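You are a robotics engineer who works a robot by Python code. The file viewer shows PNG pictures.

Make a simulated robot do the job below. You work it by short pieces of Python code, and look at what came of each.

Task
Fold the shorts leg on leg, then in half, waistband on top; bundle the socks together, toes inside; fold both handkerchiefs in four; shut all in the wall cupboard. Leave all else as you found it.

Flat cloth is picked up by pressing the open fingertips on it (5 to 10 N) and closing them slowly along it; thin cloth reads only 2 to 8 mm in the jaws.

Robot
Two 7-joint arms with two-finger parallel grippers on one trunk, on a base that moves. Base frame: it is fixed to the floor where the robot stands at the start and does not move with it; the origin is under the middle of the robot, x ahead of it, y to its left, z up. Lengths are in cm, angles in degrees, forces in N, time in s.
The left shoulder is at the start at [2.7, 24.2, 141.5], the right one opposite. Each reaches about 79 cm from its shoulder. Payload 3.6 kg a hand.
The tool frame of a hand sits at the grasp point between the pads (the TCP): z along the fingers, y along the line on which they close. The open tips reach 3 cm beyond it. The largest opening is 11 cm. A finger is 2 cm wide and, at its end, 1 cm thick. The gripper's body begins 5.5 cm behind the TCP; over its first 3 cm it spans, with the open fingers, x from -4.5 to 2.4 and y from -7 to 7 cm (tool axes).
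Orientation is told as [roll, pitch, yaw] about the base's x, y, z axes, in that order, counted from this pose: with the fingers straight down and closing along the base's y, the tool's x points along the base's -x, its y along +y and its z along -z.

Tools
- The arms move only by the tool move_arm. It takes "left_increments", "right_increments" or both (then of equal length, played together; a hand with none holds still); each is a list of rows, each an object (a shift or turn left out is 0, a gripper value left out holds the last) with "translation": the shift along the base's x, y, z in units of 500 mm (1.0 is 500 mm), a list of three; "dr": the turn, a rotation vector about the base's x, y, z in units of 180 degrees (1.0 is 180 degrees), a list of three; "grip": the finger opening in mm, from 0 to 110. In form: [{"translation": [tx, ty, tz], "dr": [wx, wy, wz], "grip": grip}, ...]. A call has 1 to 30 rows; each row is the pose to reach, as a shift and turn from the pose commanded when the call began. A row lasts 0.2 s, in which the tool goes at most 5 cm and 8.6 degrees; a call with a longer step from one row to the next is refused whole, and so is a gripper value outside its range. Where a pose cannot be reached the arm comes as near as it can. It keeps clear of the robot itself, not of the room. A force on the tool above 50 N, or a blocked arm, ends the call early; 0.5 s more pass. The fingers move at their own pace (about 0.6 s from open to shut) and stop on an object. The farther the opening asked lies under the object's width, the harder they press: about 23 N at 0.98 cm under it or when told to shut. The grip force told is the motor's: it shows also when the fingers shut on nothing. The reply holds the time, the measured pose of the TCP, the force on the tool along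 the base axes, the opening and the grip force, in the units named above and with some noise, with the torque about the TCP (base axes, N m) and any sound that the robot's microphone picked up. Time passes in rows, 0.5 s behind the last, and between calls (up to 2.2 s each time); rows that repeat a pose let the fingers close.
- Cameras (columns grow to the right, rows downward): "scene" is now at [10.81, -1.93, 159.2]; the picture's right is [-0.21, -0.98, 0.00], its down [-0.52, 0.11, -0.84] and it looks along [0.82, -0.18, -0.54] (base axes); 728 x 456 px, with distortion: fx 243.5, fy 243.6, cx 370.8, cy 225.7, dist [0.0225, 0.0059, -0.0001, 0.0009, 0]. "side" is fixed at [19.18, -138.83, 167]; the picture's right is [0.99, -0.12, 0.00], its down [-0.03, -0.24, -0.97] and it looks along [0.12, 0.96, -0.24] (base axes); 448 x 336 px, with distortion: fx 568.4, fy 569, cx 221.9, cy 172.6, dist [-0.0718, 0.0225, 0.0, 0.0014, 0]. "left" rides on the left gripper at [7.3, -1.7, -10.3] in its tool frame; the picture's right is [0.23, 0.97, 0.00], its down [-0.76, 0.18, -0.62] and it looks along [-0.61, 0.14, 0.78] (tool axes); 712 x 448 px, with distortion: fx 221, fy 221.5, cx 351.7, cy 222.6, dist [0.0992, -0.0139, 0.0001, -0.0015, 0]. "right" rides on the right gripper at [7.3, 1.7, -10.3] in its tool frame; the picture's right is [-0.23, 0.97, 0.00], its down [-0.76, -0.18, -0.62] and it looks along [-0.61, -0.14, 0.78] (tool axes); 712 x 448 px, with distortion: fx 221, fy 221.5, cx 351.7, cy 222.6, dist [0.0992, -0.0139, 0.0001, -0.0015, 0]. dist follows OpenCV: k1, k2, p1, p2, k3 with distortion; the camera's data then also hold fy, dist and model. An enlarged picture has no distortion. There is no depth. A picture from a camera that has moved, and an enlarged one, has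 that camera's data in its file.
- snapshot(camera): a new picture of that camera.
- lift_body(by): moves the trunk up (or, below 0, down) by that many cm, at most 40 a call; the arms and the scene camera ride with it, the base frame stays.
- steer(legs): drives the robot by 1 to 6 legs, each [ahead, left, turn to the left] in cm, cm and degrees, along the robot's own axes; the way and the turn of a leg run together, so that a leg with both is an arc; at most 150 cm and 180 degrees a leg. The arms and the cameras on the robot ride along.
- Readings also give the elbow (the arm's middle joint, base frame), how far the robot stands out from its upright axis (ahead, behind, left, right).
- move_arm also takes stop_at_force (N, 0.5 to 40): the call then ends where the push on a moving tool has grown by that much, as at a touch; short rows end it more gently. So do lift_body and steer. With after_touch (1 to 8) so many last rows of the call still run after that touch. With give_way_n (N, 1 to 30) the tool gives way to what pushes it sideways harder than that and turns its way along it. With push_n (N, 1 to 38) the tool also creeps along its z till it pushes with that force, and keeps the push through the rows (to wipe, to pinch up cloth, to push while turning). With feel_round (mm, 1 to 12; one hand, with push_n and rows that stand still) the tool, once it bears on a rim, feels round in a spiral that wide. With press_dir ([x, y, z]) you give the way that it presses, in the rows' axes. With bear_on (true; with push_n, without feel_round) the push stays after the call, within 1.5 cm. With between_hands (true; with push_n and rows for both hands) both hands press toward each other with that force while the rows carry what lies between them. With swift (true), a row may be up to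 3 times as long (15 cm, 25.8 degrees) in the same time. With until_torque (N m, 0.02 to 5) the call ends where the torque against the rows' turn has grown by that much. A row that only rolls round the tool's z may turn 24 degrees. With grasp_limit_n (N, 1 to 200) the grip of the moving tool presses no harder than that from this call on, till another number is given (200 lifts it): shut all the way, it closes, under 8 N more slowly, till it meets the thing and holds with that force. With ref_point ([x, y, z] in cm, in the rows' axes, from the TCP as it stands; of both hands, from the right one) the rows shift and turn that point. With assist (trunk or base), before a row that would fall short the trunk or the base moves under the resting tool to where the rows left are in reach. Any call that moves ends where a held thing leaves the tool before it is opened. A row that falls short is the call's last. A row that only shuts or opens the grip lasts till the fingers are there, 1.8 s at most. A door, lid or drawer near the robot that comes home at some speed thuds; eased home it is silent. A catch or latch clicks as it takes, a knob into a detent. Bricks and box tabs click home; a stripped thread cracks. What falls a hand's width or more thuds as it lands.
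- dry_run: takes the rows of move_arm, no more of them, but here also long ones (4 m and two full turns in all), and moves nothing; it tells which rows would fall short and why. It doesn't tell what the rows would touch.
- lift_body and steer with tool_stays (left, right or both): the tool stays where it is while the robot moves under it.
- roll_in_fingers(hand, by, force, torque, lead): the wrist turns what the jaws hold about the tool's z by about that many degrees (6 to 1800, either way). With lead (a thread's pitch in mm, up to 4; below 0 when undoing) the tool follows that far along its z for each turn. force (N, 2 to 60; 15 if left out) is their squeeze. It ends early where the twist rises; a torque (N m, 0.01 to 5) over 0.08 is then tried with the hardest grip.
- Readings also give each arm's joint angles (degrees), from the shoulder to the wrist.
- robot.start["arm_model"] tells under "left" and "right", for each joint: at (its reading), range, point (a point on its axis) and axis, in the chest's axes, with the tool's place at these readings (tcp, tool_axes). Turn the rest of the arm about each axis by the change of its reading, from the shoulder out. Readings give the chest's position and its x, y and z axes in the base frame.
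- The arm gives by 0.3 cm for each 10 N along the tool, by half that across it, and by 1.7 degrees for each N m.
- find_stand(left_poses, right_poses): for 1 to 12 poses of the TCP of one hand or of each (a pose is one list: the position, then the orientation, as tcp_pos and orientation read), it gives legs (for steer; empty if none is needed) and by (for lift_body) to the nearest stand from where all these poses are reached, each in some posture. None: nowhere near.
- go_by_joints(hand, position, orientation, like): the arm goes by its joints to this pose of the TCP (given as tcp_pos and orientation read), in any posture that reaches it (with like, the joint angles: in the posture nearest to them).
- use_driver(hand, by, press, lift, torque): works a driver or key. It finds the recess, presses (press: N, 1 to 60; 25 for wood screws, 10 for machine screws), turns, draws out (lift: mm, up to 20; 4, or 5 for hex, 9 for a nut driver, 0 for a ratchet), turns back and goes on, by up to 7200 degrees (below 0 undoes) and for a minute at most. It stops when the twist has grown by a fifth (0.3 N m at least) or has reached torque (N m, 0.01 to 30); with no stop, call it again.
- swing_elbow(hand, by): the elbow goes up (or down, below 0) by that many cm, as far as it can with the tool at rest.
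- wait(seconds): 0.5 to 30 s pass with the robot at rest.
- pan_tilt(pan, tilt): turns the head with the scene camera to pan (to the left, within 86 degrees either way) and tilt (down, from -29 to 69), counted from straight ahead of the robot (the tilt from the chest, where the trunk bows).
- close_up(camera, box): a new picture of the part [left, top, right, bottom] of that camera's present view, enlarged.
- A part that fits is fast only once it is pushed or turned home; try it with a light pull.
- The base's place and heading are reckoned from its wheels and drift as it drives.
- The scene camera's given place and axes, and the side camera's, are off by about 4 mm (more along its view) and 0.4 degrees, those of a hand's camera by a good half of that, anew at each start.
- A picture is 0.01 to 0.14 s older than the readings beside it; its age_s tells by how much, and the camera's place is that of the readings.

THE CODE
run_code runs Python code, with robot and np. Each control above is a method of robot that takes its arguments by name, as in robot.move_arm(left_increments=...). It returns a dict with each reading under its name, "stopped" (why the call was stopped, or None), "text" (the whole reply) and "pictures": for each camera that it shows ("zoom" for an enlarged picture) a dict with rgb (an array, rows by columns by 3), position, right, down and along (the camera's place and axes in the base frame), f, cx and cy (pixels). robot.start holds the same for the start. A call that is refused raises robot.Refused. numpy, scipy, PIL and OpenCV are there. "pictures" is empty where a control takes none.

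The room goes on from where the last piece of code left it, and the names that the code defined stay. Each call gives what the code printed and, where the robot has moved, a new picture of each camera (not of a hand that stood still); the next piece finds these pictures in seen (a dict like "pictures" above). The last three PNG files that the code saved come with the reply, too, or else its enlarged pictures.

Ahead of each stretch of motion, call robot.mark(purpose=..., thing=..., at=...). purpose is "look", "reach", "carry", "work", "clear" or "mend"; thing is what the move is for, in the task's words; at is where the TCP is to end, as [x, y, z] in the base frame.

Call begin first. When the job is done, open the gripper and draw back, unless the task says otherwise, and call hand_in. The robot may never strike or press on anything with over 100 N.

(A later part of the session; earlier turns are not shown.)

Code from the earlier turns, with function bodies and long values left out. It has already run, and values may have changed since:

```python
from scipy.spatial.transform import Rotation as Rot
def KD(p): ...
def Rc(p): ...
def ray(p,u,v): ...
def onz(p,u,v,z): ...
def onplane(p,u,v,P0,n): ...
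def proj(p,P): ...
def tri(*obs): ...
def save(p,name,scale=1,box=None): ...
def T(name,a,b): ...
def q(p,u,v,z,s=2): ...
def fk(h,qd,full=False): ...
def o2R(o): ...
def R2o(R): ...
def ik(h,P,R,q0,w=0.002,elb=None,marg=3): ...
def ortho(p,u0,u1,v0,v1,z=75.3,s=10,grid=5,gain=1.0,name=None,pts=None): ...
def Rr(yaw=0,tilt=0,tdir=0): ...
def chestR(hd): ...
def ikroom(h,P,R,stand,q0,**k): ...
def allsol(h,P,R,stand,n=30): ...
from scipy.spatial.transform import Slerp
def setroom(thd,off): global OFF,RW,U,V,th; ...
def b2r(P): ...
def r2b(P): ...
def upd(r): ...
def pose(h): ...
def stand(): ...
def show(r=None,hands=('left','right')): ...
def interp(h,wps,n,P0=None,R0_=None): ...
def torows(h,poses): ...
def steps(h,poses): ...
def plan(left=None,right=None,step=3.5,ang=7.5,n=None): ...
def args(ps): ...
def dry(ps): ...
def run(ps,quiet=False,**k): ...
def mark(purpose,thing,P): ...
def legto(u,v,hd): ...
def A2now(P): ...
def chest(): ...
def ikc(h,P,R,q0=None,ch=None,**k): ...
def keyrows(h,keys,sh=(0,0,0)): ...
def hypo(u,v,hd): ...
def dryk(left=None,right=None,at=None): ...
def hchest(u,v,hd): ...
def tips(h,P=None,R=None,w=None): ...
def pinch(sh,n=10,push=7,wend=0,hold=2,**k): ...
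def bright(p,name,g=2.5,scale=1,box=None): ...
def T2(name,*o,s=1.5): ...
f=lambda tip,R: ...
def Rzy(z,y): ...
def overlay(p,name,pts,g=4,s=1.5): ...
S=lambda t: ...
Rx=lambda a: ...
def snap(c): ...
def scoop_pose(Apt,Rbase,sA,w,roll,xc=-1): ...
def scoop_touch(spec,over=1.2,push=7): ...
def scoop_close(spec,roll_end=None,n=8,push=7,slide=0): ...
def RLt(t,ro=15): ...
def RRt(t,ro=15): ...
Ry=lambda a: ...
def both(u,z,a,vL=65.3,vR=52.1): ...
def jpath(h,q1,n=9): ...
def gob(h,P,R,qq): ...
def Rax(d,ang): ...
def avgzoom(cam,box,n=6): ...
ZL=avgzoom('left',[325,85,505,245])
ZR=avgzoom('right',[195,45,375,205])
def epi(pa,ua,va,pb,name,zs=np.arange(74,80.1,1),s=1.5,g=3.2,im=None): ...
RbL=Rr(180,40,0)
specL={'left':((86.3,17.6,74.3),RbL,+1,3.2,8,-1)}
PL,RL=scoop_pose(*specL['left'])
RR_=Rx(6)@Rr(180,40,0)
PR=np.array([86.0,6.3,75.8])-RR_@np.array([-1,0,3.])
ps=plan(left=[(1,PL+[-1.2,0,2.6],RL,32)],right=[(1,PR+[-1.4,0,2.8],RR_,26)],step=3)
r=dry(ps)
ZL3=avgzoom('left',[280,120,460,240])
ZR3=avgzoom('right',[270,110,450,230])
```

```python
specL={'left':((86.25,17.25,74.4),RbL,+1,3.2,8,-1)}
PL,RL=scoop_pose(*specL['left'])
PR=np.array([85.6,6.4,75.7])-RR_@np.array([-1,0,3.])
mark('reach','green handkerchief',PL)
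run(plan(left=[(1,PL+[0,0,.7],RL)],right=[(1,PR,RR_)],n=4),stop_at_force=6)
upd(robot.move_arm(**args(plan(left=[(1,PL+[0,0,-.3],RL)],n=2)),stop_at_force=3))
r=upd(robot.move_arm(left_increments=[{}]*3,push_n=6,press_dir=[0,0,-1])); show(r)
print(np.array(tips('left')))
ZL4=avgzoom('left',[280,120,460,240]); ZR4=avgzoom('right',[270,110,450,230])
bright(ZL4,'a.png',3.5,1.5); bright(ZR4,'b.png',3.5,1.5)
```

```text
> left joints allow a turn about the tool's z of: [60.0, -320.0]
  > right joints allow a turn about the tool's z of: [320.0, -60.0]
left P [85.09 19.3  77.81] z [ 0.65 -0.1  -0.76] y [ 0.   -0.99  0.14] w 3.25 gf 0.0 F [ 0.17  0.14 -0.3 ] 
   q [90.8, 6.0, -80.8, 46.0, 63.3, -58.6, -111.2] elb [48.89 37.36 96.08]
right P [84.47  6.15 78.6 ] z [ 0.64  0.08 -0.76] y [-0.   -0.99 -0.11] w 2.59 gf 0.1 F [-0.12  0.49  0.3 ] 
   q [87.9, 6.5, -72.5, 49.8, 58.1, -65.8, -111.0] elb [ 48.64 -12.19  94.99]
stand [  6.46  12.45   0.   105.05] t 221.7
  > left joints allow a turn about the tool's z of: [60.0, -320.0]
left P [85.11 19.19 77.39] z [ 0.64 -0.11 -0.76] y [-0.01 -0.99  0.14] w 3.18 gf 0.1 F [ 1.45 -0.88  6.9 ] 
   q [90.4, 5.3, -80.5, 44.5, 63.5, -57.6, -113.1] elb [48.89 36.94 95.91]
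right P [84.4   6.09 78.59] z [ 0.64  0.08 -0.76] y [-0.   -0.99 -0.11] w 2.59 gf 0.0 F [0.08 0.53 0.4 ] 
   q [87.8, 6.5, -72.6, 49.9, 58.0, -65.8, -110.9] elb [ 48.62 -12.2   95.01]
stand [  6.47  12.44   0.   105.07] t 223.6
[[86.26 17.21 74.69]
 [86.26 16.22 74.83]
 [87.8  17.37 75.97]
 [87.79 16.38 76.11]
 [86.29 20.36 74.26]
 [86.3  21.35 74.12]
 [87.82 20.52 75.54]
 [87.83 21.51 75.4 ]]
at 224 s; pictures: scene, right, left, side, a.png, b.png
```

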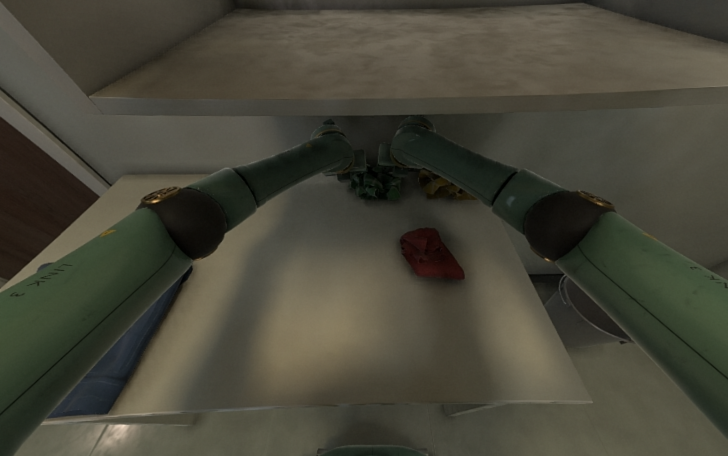

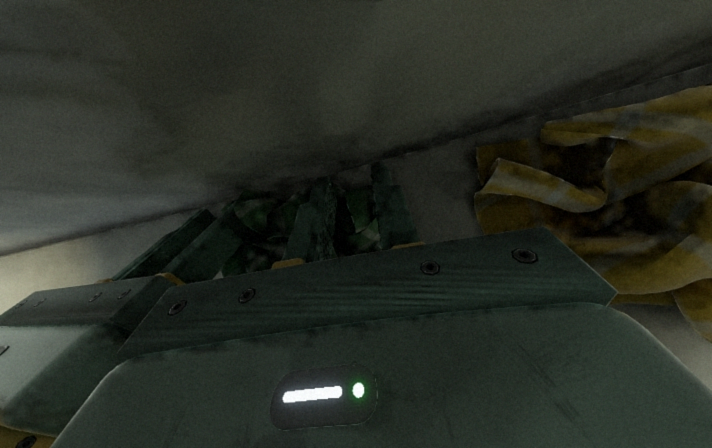

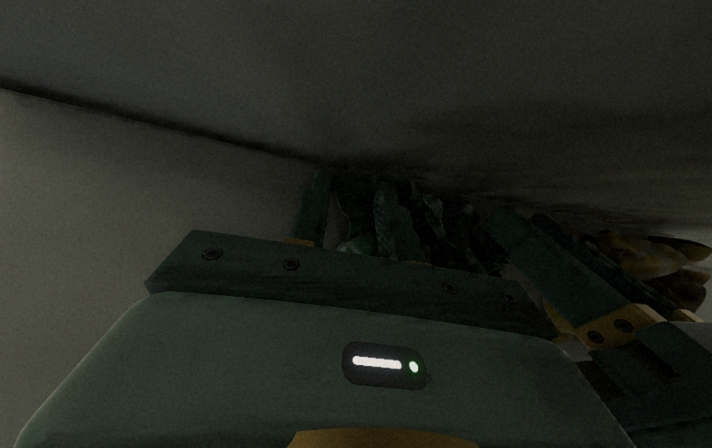

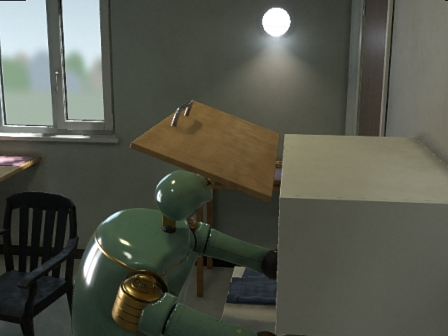

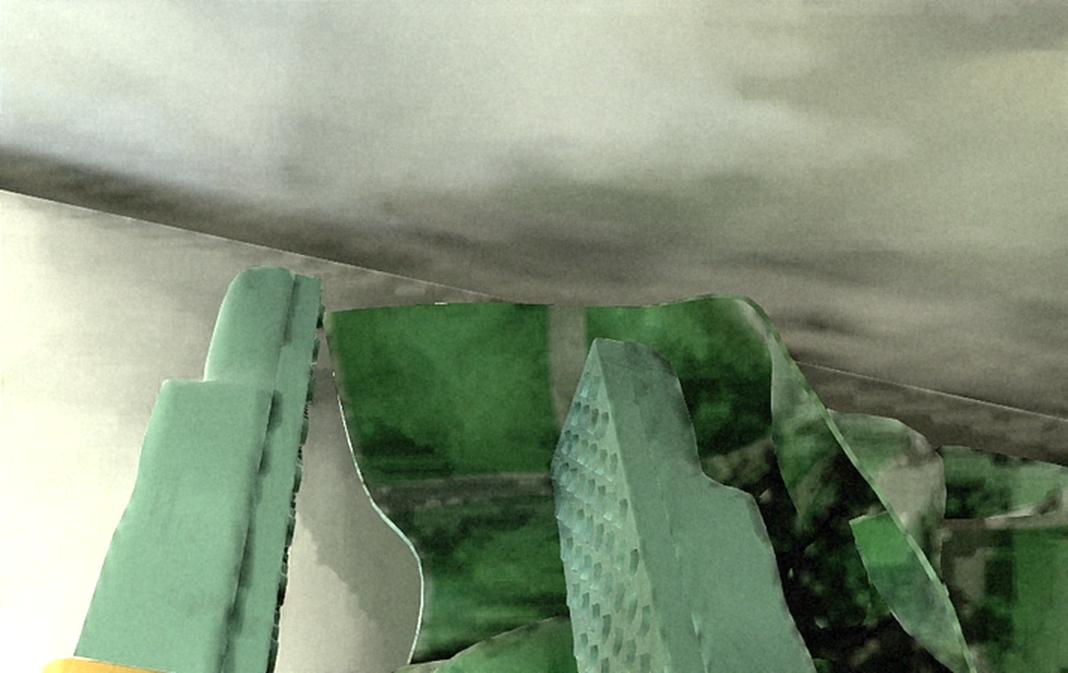

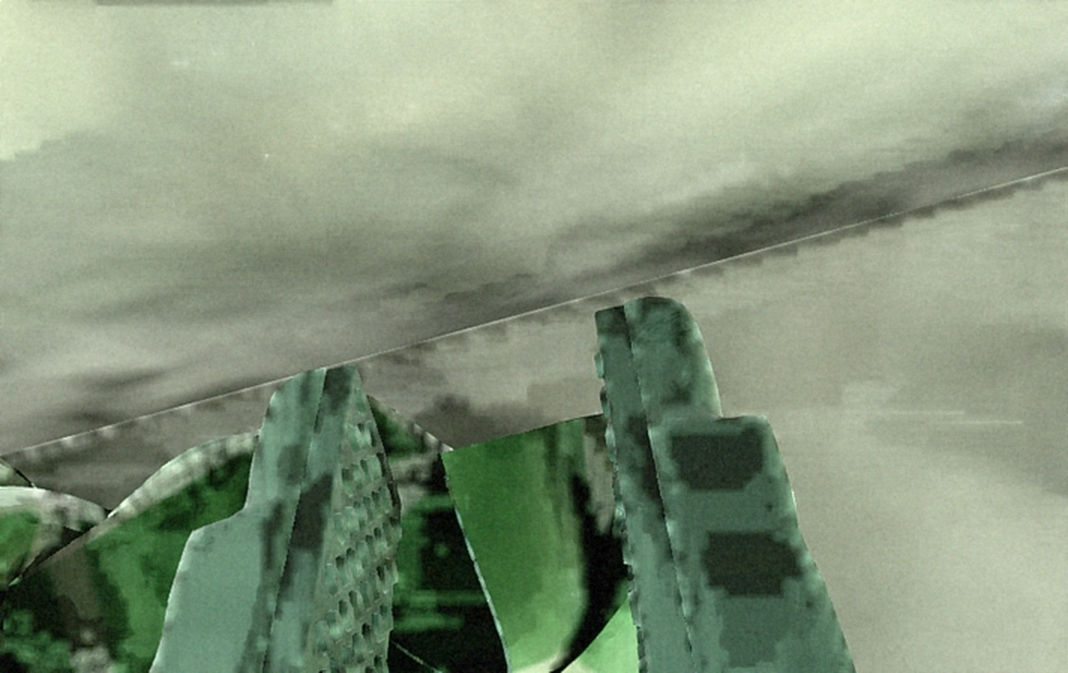

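```python
mark('reach','green handkerchief',PR)
r=upd(robot.move_arm(right_increments=[{'grip':14},{'grip':0},{'grip':0}])); show(r,('right',))
def scoop_close2(spec,roll0,roll_mid,roll_end,n=7,push=6,pre=2,dz=0):
    ps={}
    for h,(Apt,Rb,sA,w,roll,xc) in spec.items():
        P0,R0_=pose(h); A0=P0+R0_@np.array([xc,sA*w/2,3.]); out=[]
        dzz=w*(np.sin(np.radians(roll0))-np.sin(np.radians(roll_mid)))
        for i in range(1,pre+1):
            t=i/pre; P,R=scoop_pose(A0-[0,0,dzz*t],Rb,sA,w,roll0+(roll_mid-roll0)*t,xc); out.append((P,R,w*10))
        A1=A0-[0,0,dzz]
        for i in range(1,n+3):
            t=min(i/n,1); wi=w*(1-t); ro=roll_mid+(roll_end-roll_mid)*max(0,(t-.3)/.7)
            P,R=scoop_pose(A1,Rb,sA,max(wi,.4),ro,xc); out.append((P,R,wi*10 if wi>=1.2 else 0))
        ps[h]=out
    return ps
ps=scoop_close2(specL,8,3,8)
r=dry(ps)
if 'every row' in r['text']: run(ps,push_n=6,press_dir=[0,0,-1])
ZL4=avgzoom('left',[280,120,460,240]); ZR4=avgzoom('right',[270,110,450,230])
bright(ZL4,'a.png',3.5,1.5); bright(ZR4,'b.png',3.5,1.5)
```

```text
> right joints allow a turn about the tool's z of: [320.0, -60.0]
right P [84.4   6.08 78.64] z [ 0.64  0.08 -0.76] y [-0.   -0.99 -0.11] w 0.17 gf 23.0 F [-0.09  0.39  0.3 ] 
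   q [87.8, 6.6, -72.5, 50.0, 58.1, -65.9, -110.9] elb [ 48.62 -12.2   95.01]
stand [  6.46  12.45   0.   105.06] t 224.9
DRY 11 every row is in reach
  > left joints allow a turn about the tool's z of: [60.0, -320.0]
left P [85.08 17.92 77.19] z [ 0.65 -0.1  -0.76] y [ 0.01 -0.99  0.14] w 0.21 gf 23.3 F [0.21 2.52 6.1 ] 
   q [90.3, 2.6, -80.6, 41.9, 62.0, -57.6, -111.3] elb [48.8  35.46 95.9 ]
stand [  6.46  12.45   0.   105.06] t 227.3
at 227 s; pictures: scene, right, left, side, a.png, b.png
```

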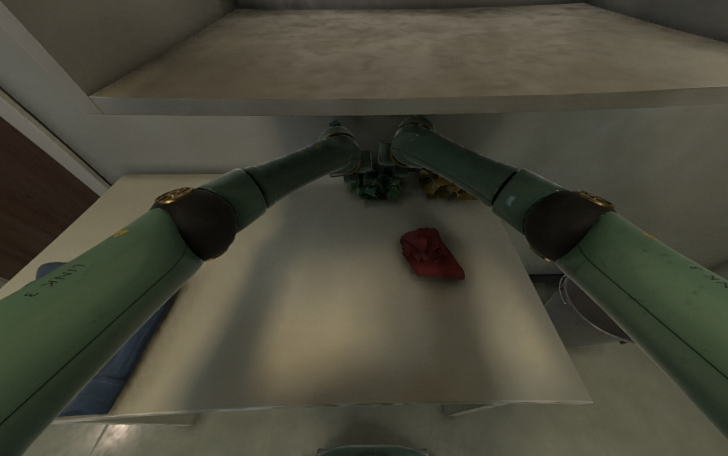

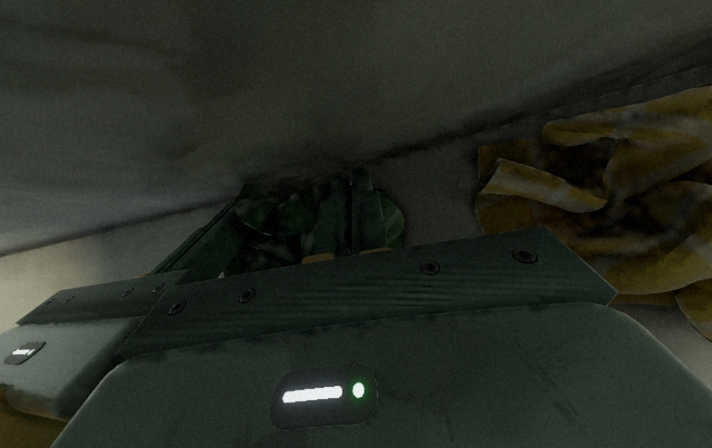

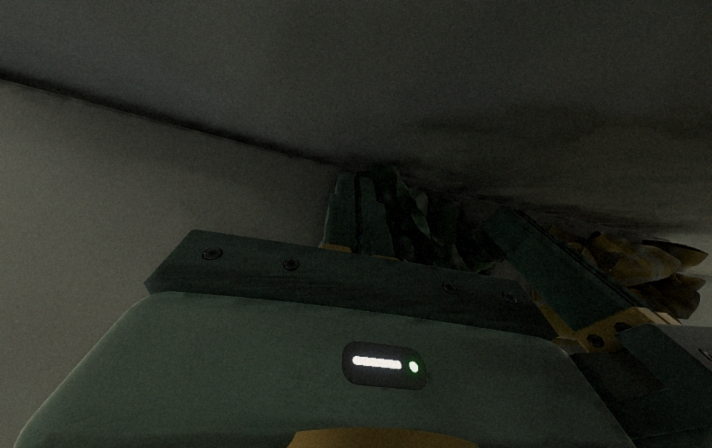

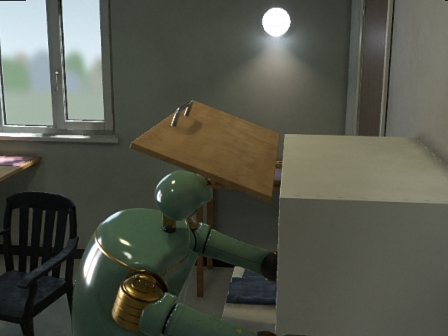

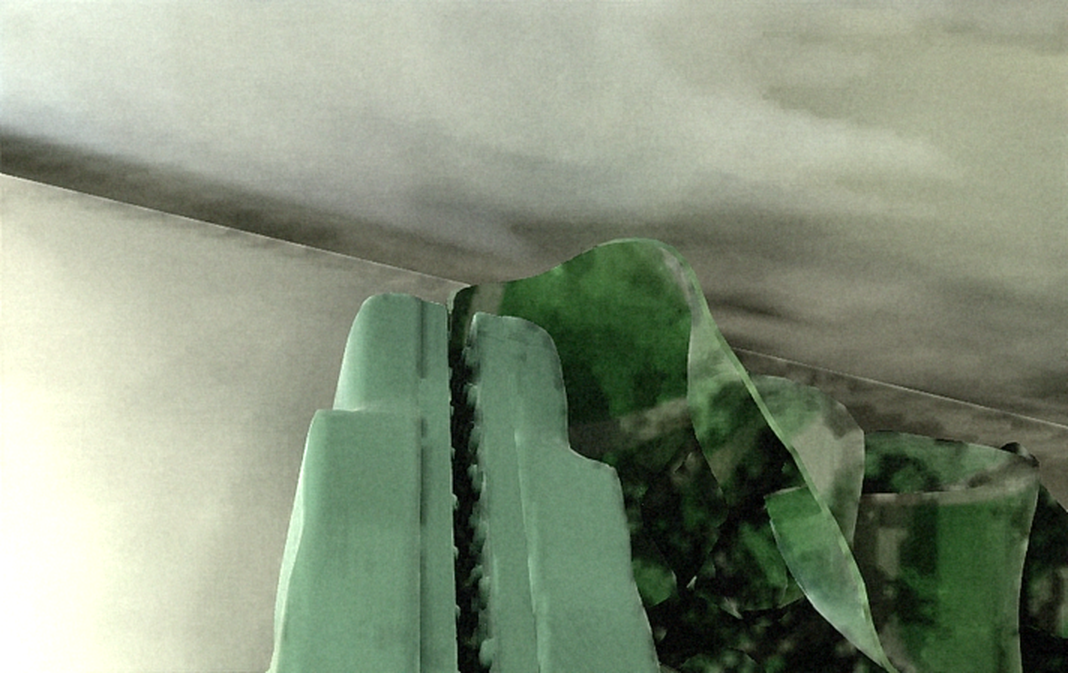

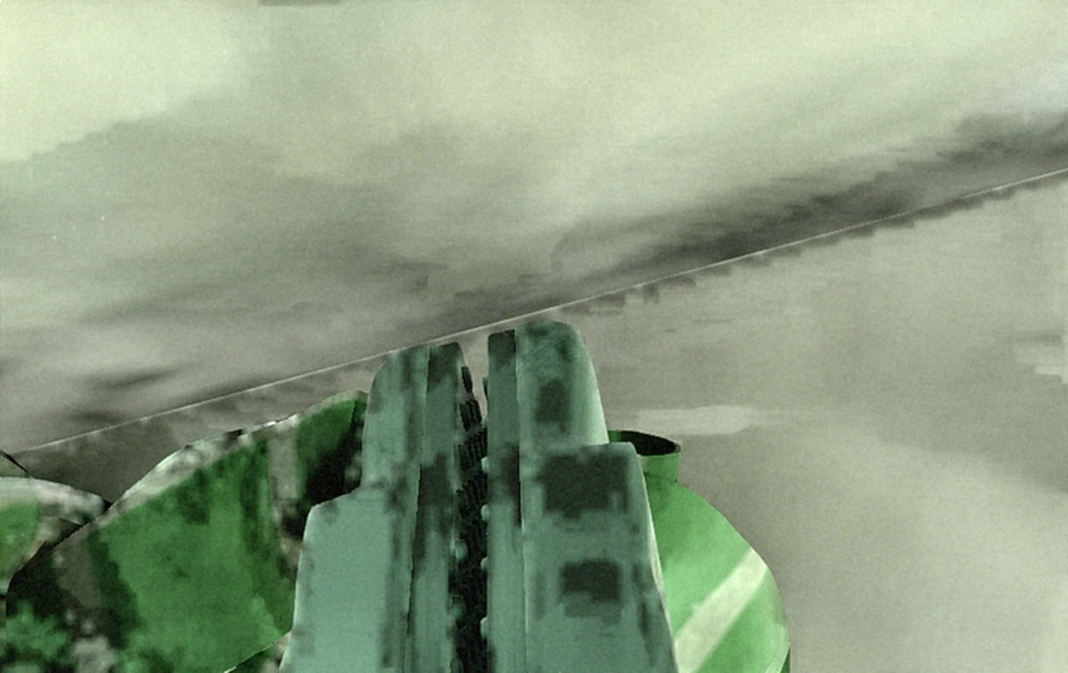

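```python
Rh=Rr(180,55,0)
mark('work','green handkerchief',(73,35,89))
ps=plan(left=[(.35,(83,22,83),Rr(180,45,0)),(1,(73,35,89),Rh)],right=[(.35,(82.5,7.5,83.5),Rr(180,45,0)),(1,(73,15,89),Rh)],step=2.5)
for h in ps:
    qq=None
    for P,R,g in ps[h][2::3]:
        qq,e,pts=ikc(h,P,R,qq); print(h,np.round(qq),round(float(e),2),'elb',pts[3],'wr',pts[5])
r=dry(ps)
if 'every row' in r['text']: run(ps)
S1=snap('scene'); bright(S1,'a.png',2.2,2); bright(snap('left'),'b.png',2.5,1.5); bright(snap('right'),'c.png',2.5,1.5)
```

```text
left [  93.   10.  -82.   56.   60.  -67. -104.] 0.0 elb [49.07 39.3  97.03] wr [71.19 20.79 94.65]
left [ 94.  20. -82.  73.  58. -75. -97.] 0.0 elb [48.37 44.7  97.98] wr [68.19 23.62 97.3 ]
left [ 94.  33. -81.  92.  56. -80. -91.] 0.0 elb [45.86 51.39 98.47] wr [63.64 28.56 99.09]
left [ 92.  45. -79. 107.  54. -81. -88.] 0.0 elb [41.97 57.17 98.91] wr [58.78 33.62 99.85]
right [  89.    8.  -73.   57.   56.  -73. -105.] 0.0 elb [ 48.81 -12.97  95.71] wr [70.63  6.05 95.5 ]
right [ 90.   9. -74.  67.  53. -82. -96.] 0.0 elb [ 48.87 -13.69  96.08] wr [67.76  8.19 97.65]
right [ 89.  10. -74.  78.  51. -92. -86.] 0.0 elb [ 48.76 -13.84  95.73] wr [63.39 10.91 99.15]
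right [  88.    7.  -74.   87.   50. -102.  -77.] 0.0 elb [ 48.6  -12.59  94.96] wr [58.73 14.09 99.83]
DRY 13 every row is in reach
  > left joints allow a turn about the tool's z of: [120.0, -340.0]
  > right joints allow a turn about the tool's z of: [290.0, -120.0]
left P [73.02 34.93 88.67] z [ 0.81 -0.01 -0.58] y [-0.01 -1.    0.01] w 0.17 gf 23.4 F [ 0.54  0.34 -0.6 ] 
   q [91.2, 49.1, -78.5, 110.4, 53.3, -79.6, -88.2] elb [40.67 58.61 98.8 ]
right P [73.03 15.   89.  ] z [ 0.82 -0.01 -0.58] y [-0.   -1.    0.01] w 0.17 gf 23.0 F [ 0.17  0.14 -0.2 ] 
   q [88.0, 6.2, -74.4, 88.5, 50.4, -105.8, -73.7] elb [ 48.59 -12.02  94.89]
stand [  6.47  12.44   0.   105.05] t 230.4
at 231 s; pictures: scene, right, left, side, a.png, b.png, c.png
```

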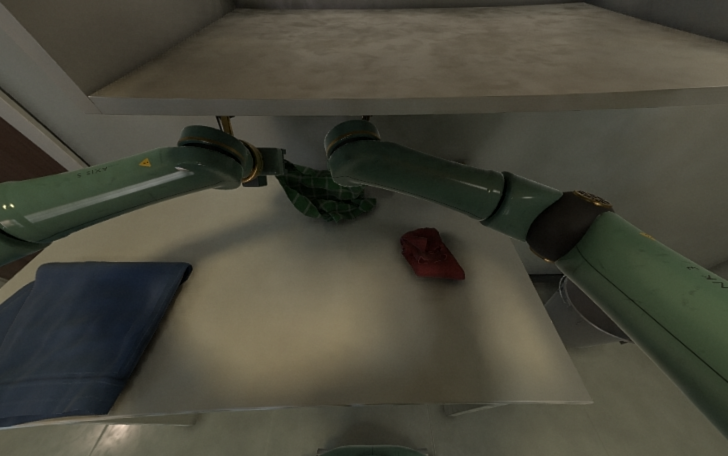

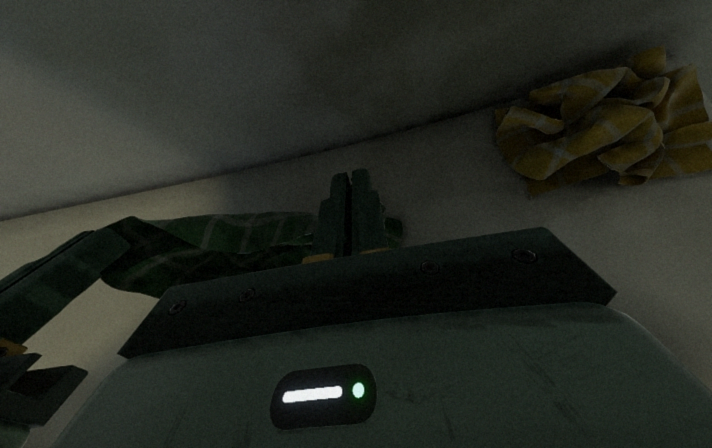

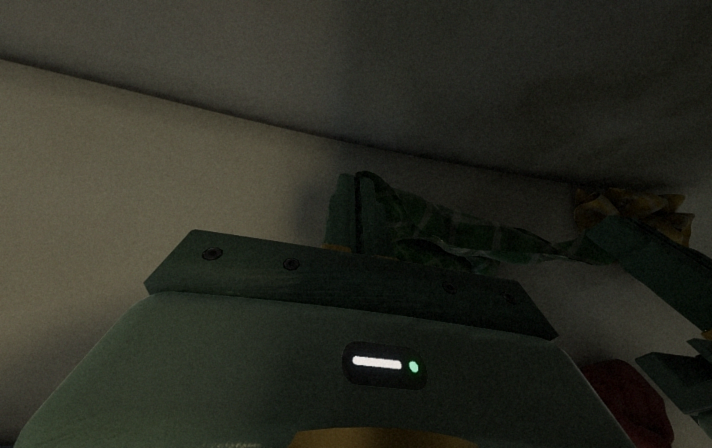

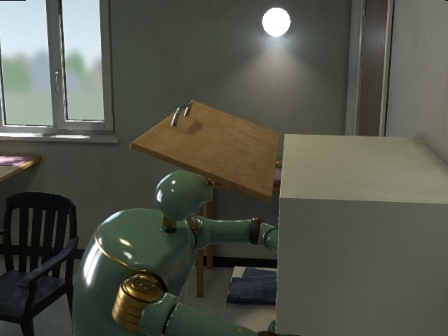

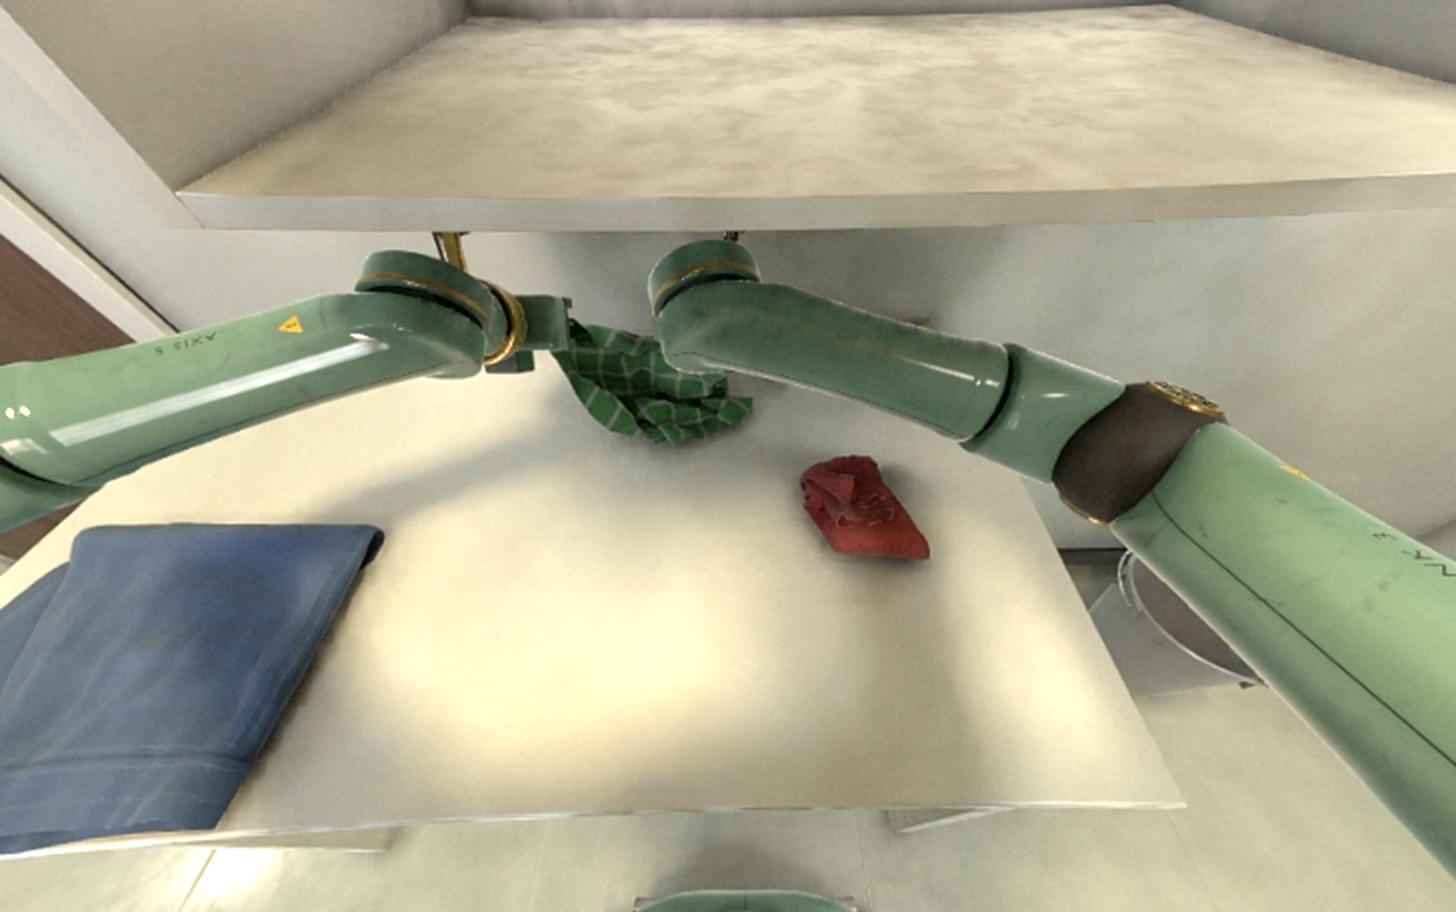

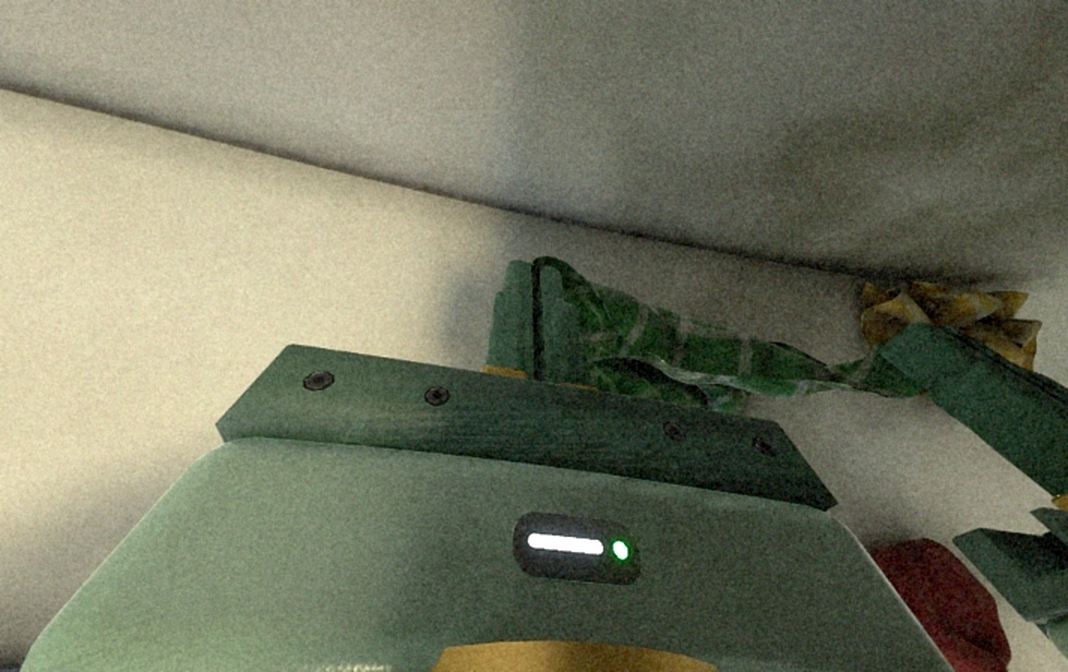

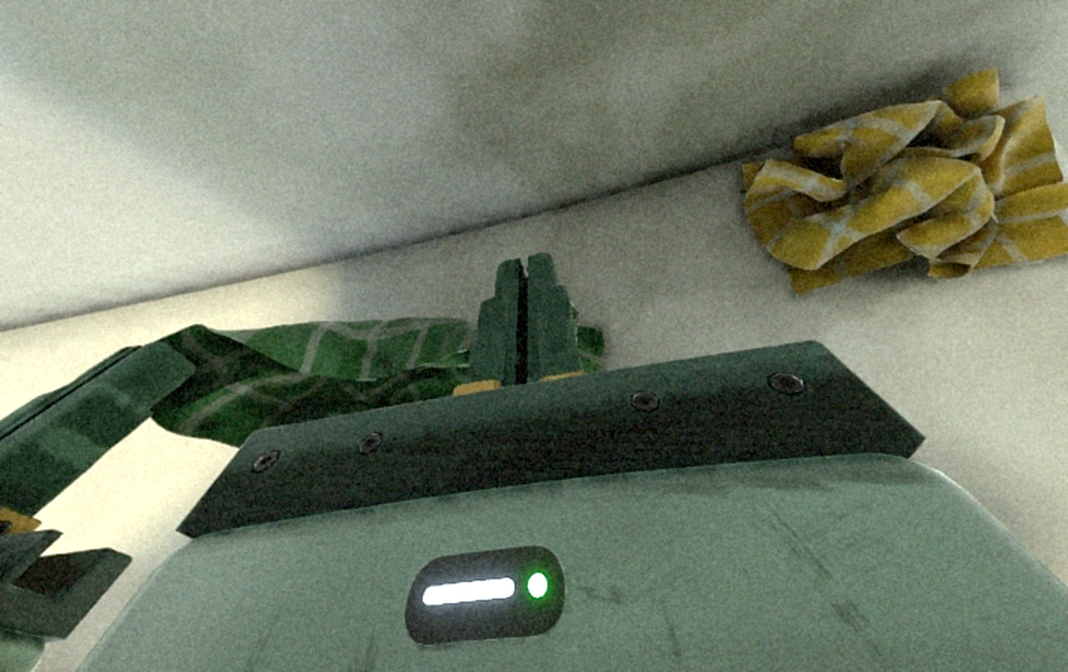

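```python
ZL=avgzoom('left',[340,130,640,320]); ZR=avgzoom('right',[90,140,390,330]); ZS=avgzoom('scene',[260,140,400,230])
bright(ZL,'a.png',4.5,2); bright(ZR,'b.png',4.5,2); bright(ZS,'c.png',3,2)
```

```text
at 231 s; pictures: a.png, b.png, c.png
```

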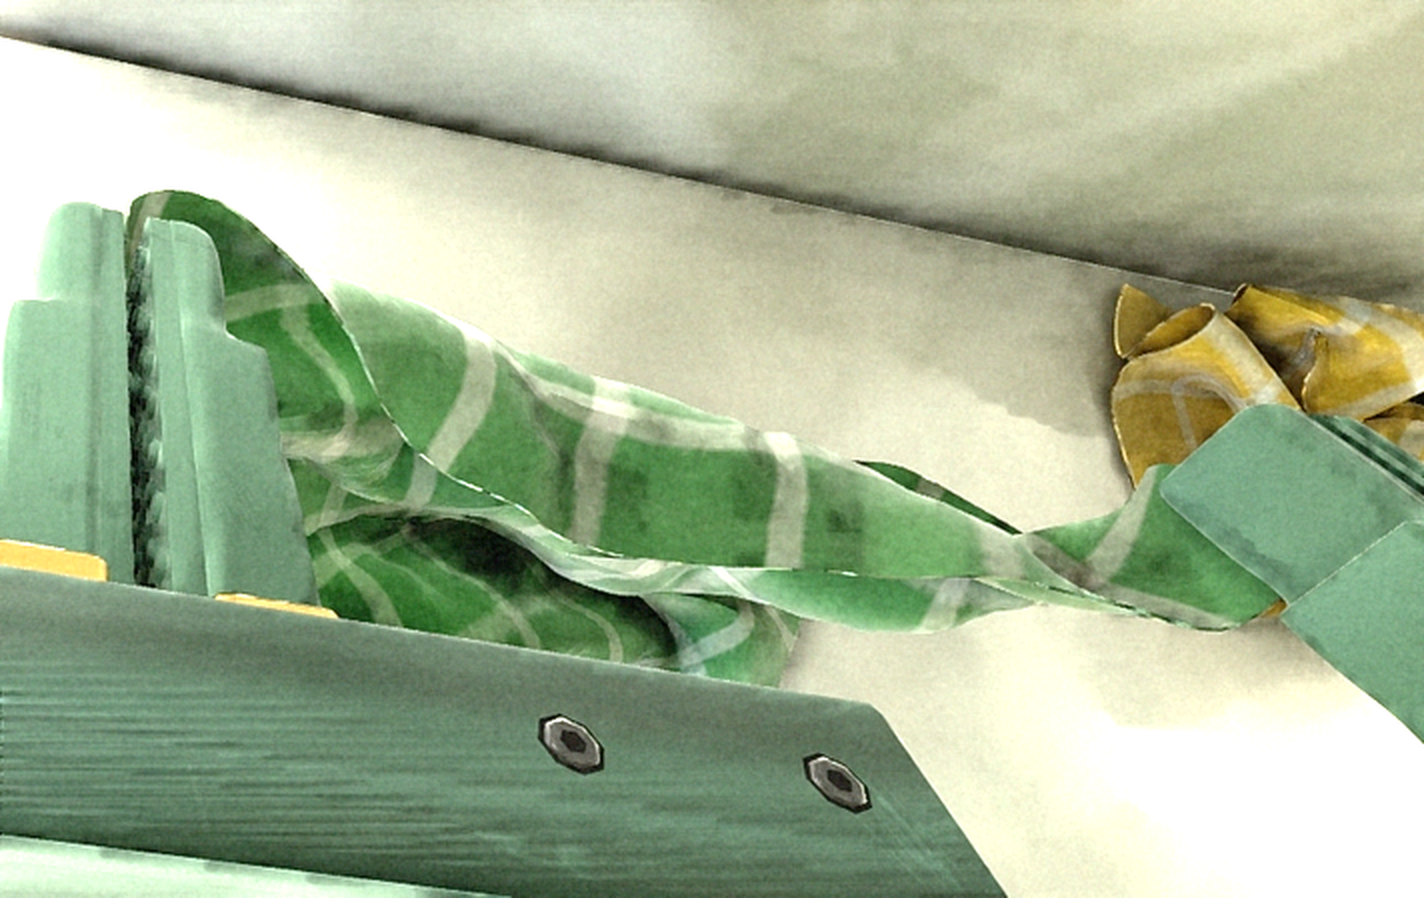

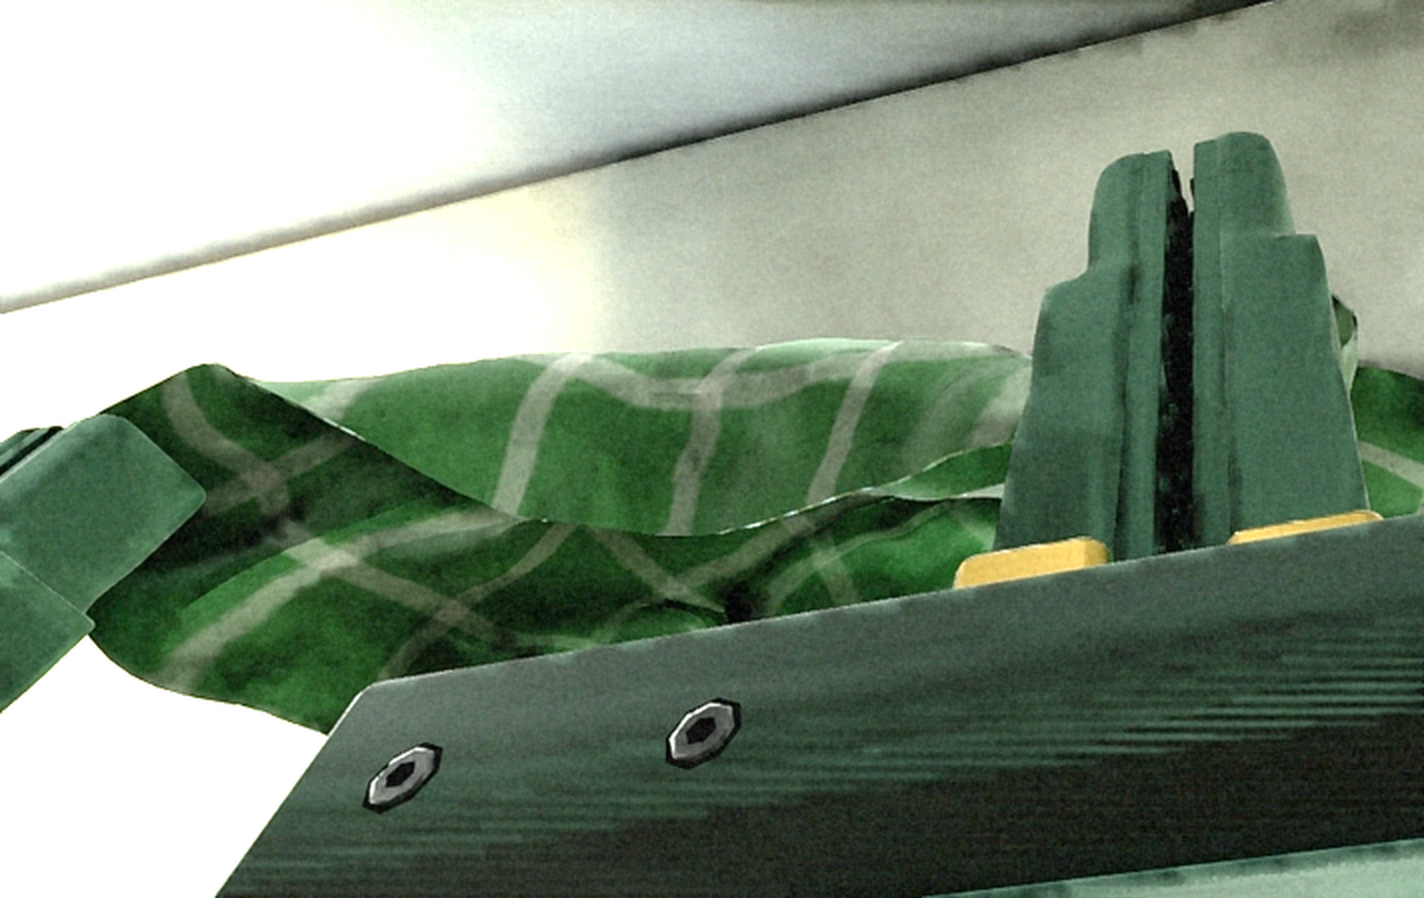

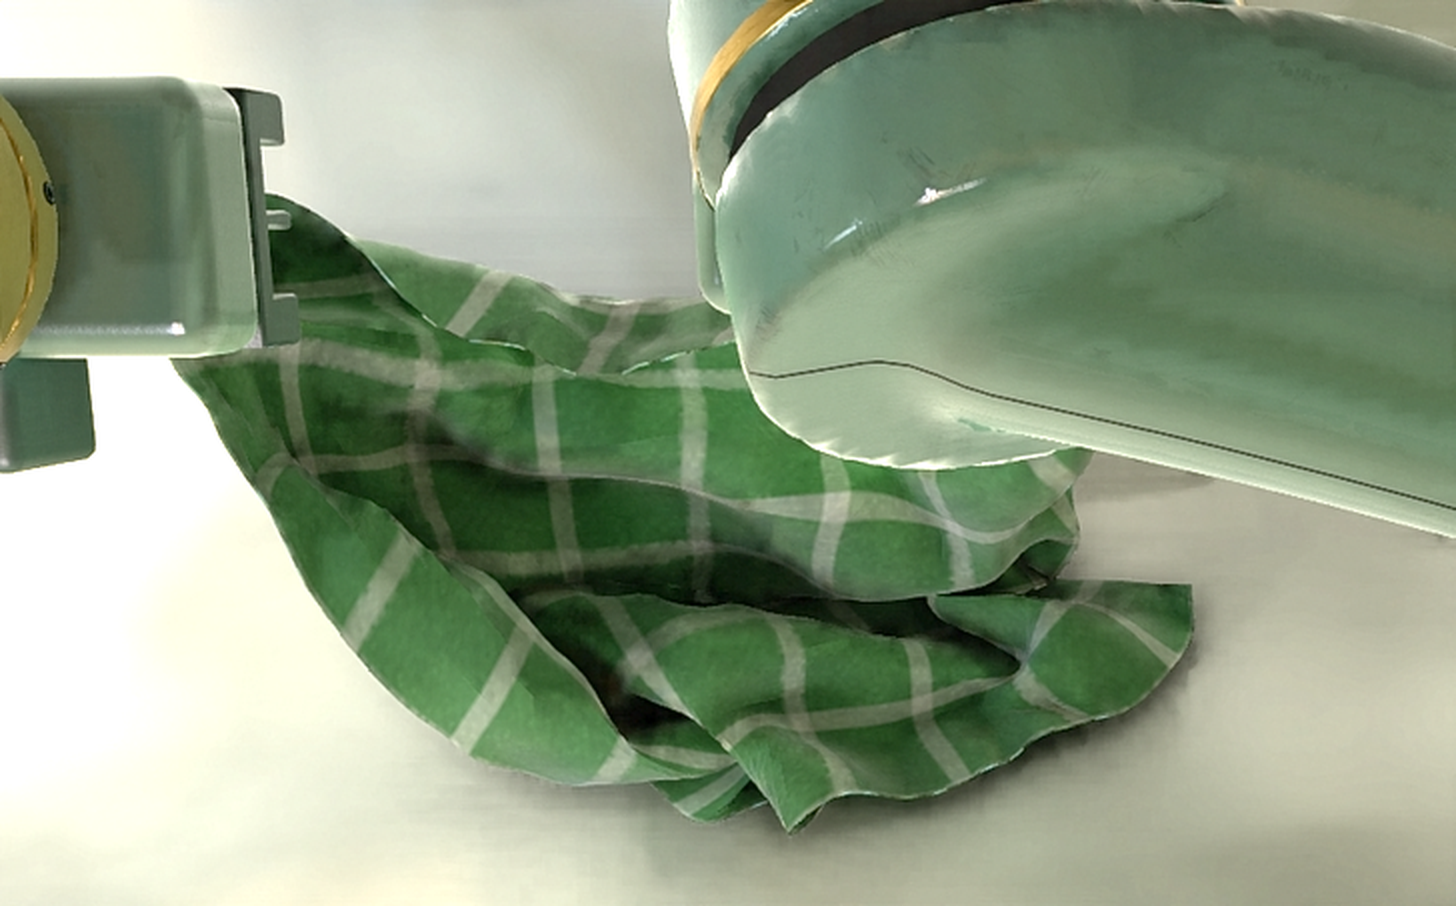

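```python
E=[T2('s2',(ZL,322,292),(ZR,325,420),s=2),T2('s3',(ZL,440,467),(ZR,505,510),s=2),T2('s4',(ZL,585,545),(ZR,680,535),s=2),T2('s5',(ZL,785,570),(ZR,820,503),s=2),T2('s6',(ZL,1000,575),(ZR,945,460),s=2)]
T2('s3 S',(ZL,440,467),(ZS,455,333),s=2);T2('s4 S',(ZL,585,545),(ZS,590,373),s=2)
E=np.array(E); print(np.linalg.norm(np.diff(E,axis=0),axis=1))
print(np.array(tips('left'))[[0,2]],np.array(tips('right'))[[0,2]])
```

```text
s2 [76.26 31.34 85.54] [0.22, 0.22]
s3 [74.21 28.55 84.38] [0.09, 0.09]
s4 [73.38 25.46 83.84] [0.15, 0.15]
s5 [73.28 22.25 84.76] [0.17, 0.17]
s6 [73.34 19.47 86.16] [0.27, 0.27]
s3 S [74.39 28.39 83.96] [0.07, 0.07]
s4 S [73.58 25.26 83.47] [0.07, 0.07]
[3.65 3.25 3.34 3.11]
[[74.88 34.81 86.11]
 [76.05 34.82 87.74]] [[74.9  14.9  86.45]
 [76.06 14.9  88.09]]
at 231 s; pictures: none, as the robot has not moved
```

```python
print('right corner of the trailing cloth',q(ZS,1190,585,74.2,2),q(ZS,1190,640,74.2,2))
def chk(at,keys,q0=None):
    ch=hchest(*at)
    for h,ks in keys.items():
        qq=None if q0 is None else q0[h]
        Pp,Rp=None,None
        for P,R in ks:
            if Pp is not None:
                sl=Slerp([0,1],Rot.from_matrix(np.array([Rp,R])))
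                for t in (.25,.5,.75): qq,e,pts=ikc(h,np.array(Pp)*(1-t)+np.array(P)*t,sl([t]).as_matrix()[0],qq,ch)
            qq,e,pts=ikc(h,P,R,qq,ch); Pp,Rp=P,R
            print(h,np.round(P),np.round(qq),round(float(e),2),'elb',np.round(pts[3]),'wr',np.round(pts[5]),'d',round(float(np.linalg.norm(pts[5]-pts[1]))))
def K1(v): return [((44.5,v,89),Rr(180,55,0)),((47,v,103),Rr(180,55,0)),f((34,v,87),Rr(180,45,0)),f((48,v,75.5),Rr(180,35,0))]
for at in [(-22,21,0),(-18,21,0)]:
    print(at); chk(at,{'left':K1(45),'right':K1(22)}); dryk(K1(45),K1(22),at=at)
```

```text
right corner of the trailing cloth [76.24 11.39 74.2 ] [74.19 11.42 74.2 ]
(-22, 21, 0)
left [44. 45. 89.] [ 91.  51. -78. 111.  53. -78. -90.] 0.0 elb [11. 68. 99.] wr [ 29.  45. 100.] d 39
left [ 47  45 103] [107.  47. -73. 102.  75. -89. -98.] 0.0 elb [ 14.  66. 105.] wr [ 31.  45. 114.] d 42
left [32. 45. 89.] [ 95.  62. -81. 136.  71. -96. -75.] 0.0 elb [  7.  72. 101.] wr [ 18.  45. 103.] d 28
left [46. 45. 78.] [  89.   42.  -83.   91.   68.  -74. -103.] 0.0 elb [14. 64. 97.] wr [35. 45. 94.] d 46
right [44. 22. 89.] [  87.    9.  -74.   91.   50. -105.  -74.] 0.0 elb [20. -5. 95.] wr [ 29.  22. 100.] d 46
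right [ 47  22 103] [ 101.    5.  -64.   83.   65. -113.  -82.] 0.0 elb [ 22.  -3. 103.] wr [ 31.  22. 114.] d 49
right [32. 22. 89.] [  88.   11.  -75.  114.   82. -139.  -43.] 0.0 elb [20. -6. 95.] wr [ 18.  22. 103.] d 38
right [46. 22. 78.] [ 85.   4. -77.  70.  61. -92. -87.] 0.0 elb [20. -2. 93.] wr [35. 22. 94.] d 53
(-22, 21, 0) every row is in reach
(-18, 21, 0)
left [44. 45. 89.] [ 90.  55. -79. 120.  53. -83. -84.] 0.0 elb [14. 70. 99.] wr [ 29.  45. 100.] d 35
left [ 47  45 103] [107.  51. -72. 112.  77. -94. -92.] 0.0 elb [ 16.  68. 105.] wr [ 31.  45. 114.] d 38
left [32. 45. 89.] [101.  64. -87. 141.  72. -97. -70.] 1.3 elb [ 10.  72. 103.] wr [ 20.  45. 103.] d 26
left [46. 45. 78.] [ 92.  48. -90. 102.  67. -74. -94.] 0.0 elb [17. 67. 98.] wr [35. 45. 94.] d 43
right [44. 22. 89.] [  85.   10.  -73.  101.   53. -116.  -67.] 0.0 elb [23. -6. 93.] wr [ 29.  22. 100.] d 43
right [ 47  22 103] [  98.    5.  -62.   93.   70. -125.  -73.] 0.0 elb [ 26.  -3. 101.] wr [ 31.  22. 114.] d 46
right [32. 22. 89.] [  91.   10.  -80.  121.   92. -147.  -27.] 0.0 elb [24. -6. 96.] wr [ 18.  22. 103.] d 35
right [46. 22. 78.] [ 84.   8. -79.  82.  64. -99. -78.] 0.0 elb [23. -4. 93.] wr [35. 22. 94.] d 49
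(-18, 21, 0) every row is in reach
at 231 s; pictures: scene, side
```

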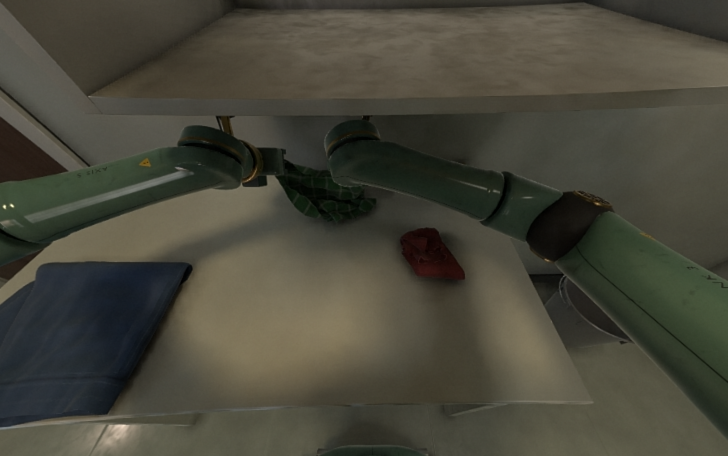

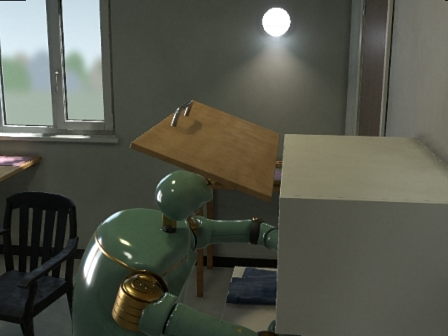

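```python
mark('carry','green handkerchief',(46,45,103))
r=upd(robot.steer(legs=[legto(-21,22.5,0)])); show(r)
if not r['stopped']:
    ps=plan(left=[(1,(46.5,45,103.5),Rh)],right=[(1,(46.5,22.5,103.5),Rh)],step=2.5)
    r=dry(ps)
    if 'every row' in r['text']: run(ps,stop_at_force=None) if False else run(ps)
S1=snap('scene'); bright(S1,'a.png',1.8,2)
```

```text
left P [45.02 45.36 88.74] z [ 0.81 -0.   -0.58] y [ 0.   -1.    0.01] w 0.17 gf 23.0 F [ 0.32  0.39 -0.5 ] 
   q [91.2, 49.1, -78.5, 110.5, 53.3, -79.7, -88.2] elb [12.48 68.76 98.8 ]
right P [45.17 25.42 88.99] z [ 0.82  0.   -0.57] y [ 0. -1.  0.] w 0.17 gf 23.1 F [-0.09  0.39  0.1 ] 
   q [87.9, 6.4, -74.6, 88.6, 50.0, -105.5, -73.6] elb [21.03 -1.82 94.89]
stand [-21.39  22.92   0.2  105.05] t 233.7
DRY 7 every row is in reach
  > left joints allow a turn about the tool's z of: [80.0, -330.0]
  > right joints allow a turn about the tool's z of: [290.0, -100.0]
left P [ 46.48  45.01 103.51] z [ 0.82 -0.   -0.58] y [ 0. -1.  0.] w 0.17 gf 23.3 F [ 0.2   0.46 -0.5 ] 
   q [107.5, 45.0, -71.9, 104.5, 76.2, -92.5, -94.8] elb [ 14.61  67.22 105.5 ]
right P [ 46.51  22.44 103.48] z [ 0.82  0.   -0.57] y [ 0. -1.  0.] w 0.17 gf 23.2 F [ 0.2   0.46 -0.3 ] 
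   q [100.5, 6.9, -62.5, 87.5, 67.3, -117.2, -79.3] elb [ 22.4   -2.4  102.18]
stand [-21.39  22.93   0.2  105.04] t 235.6
at 236 s; pictures: scene, right, left, side, a.png
```

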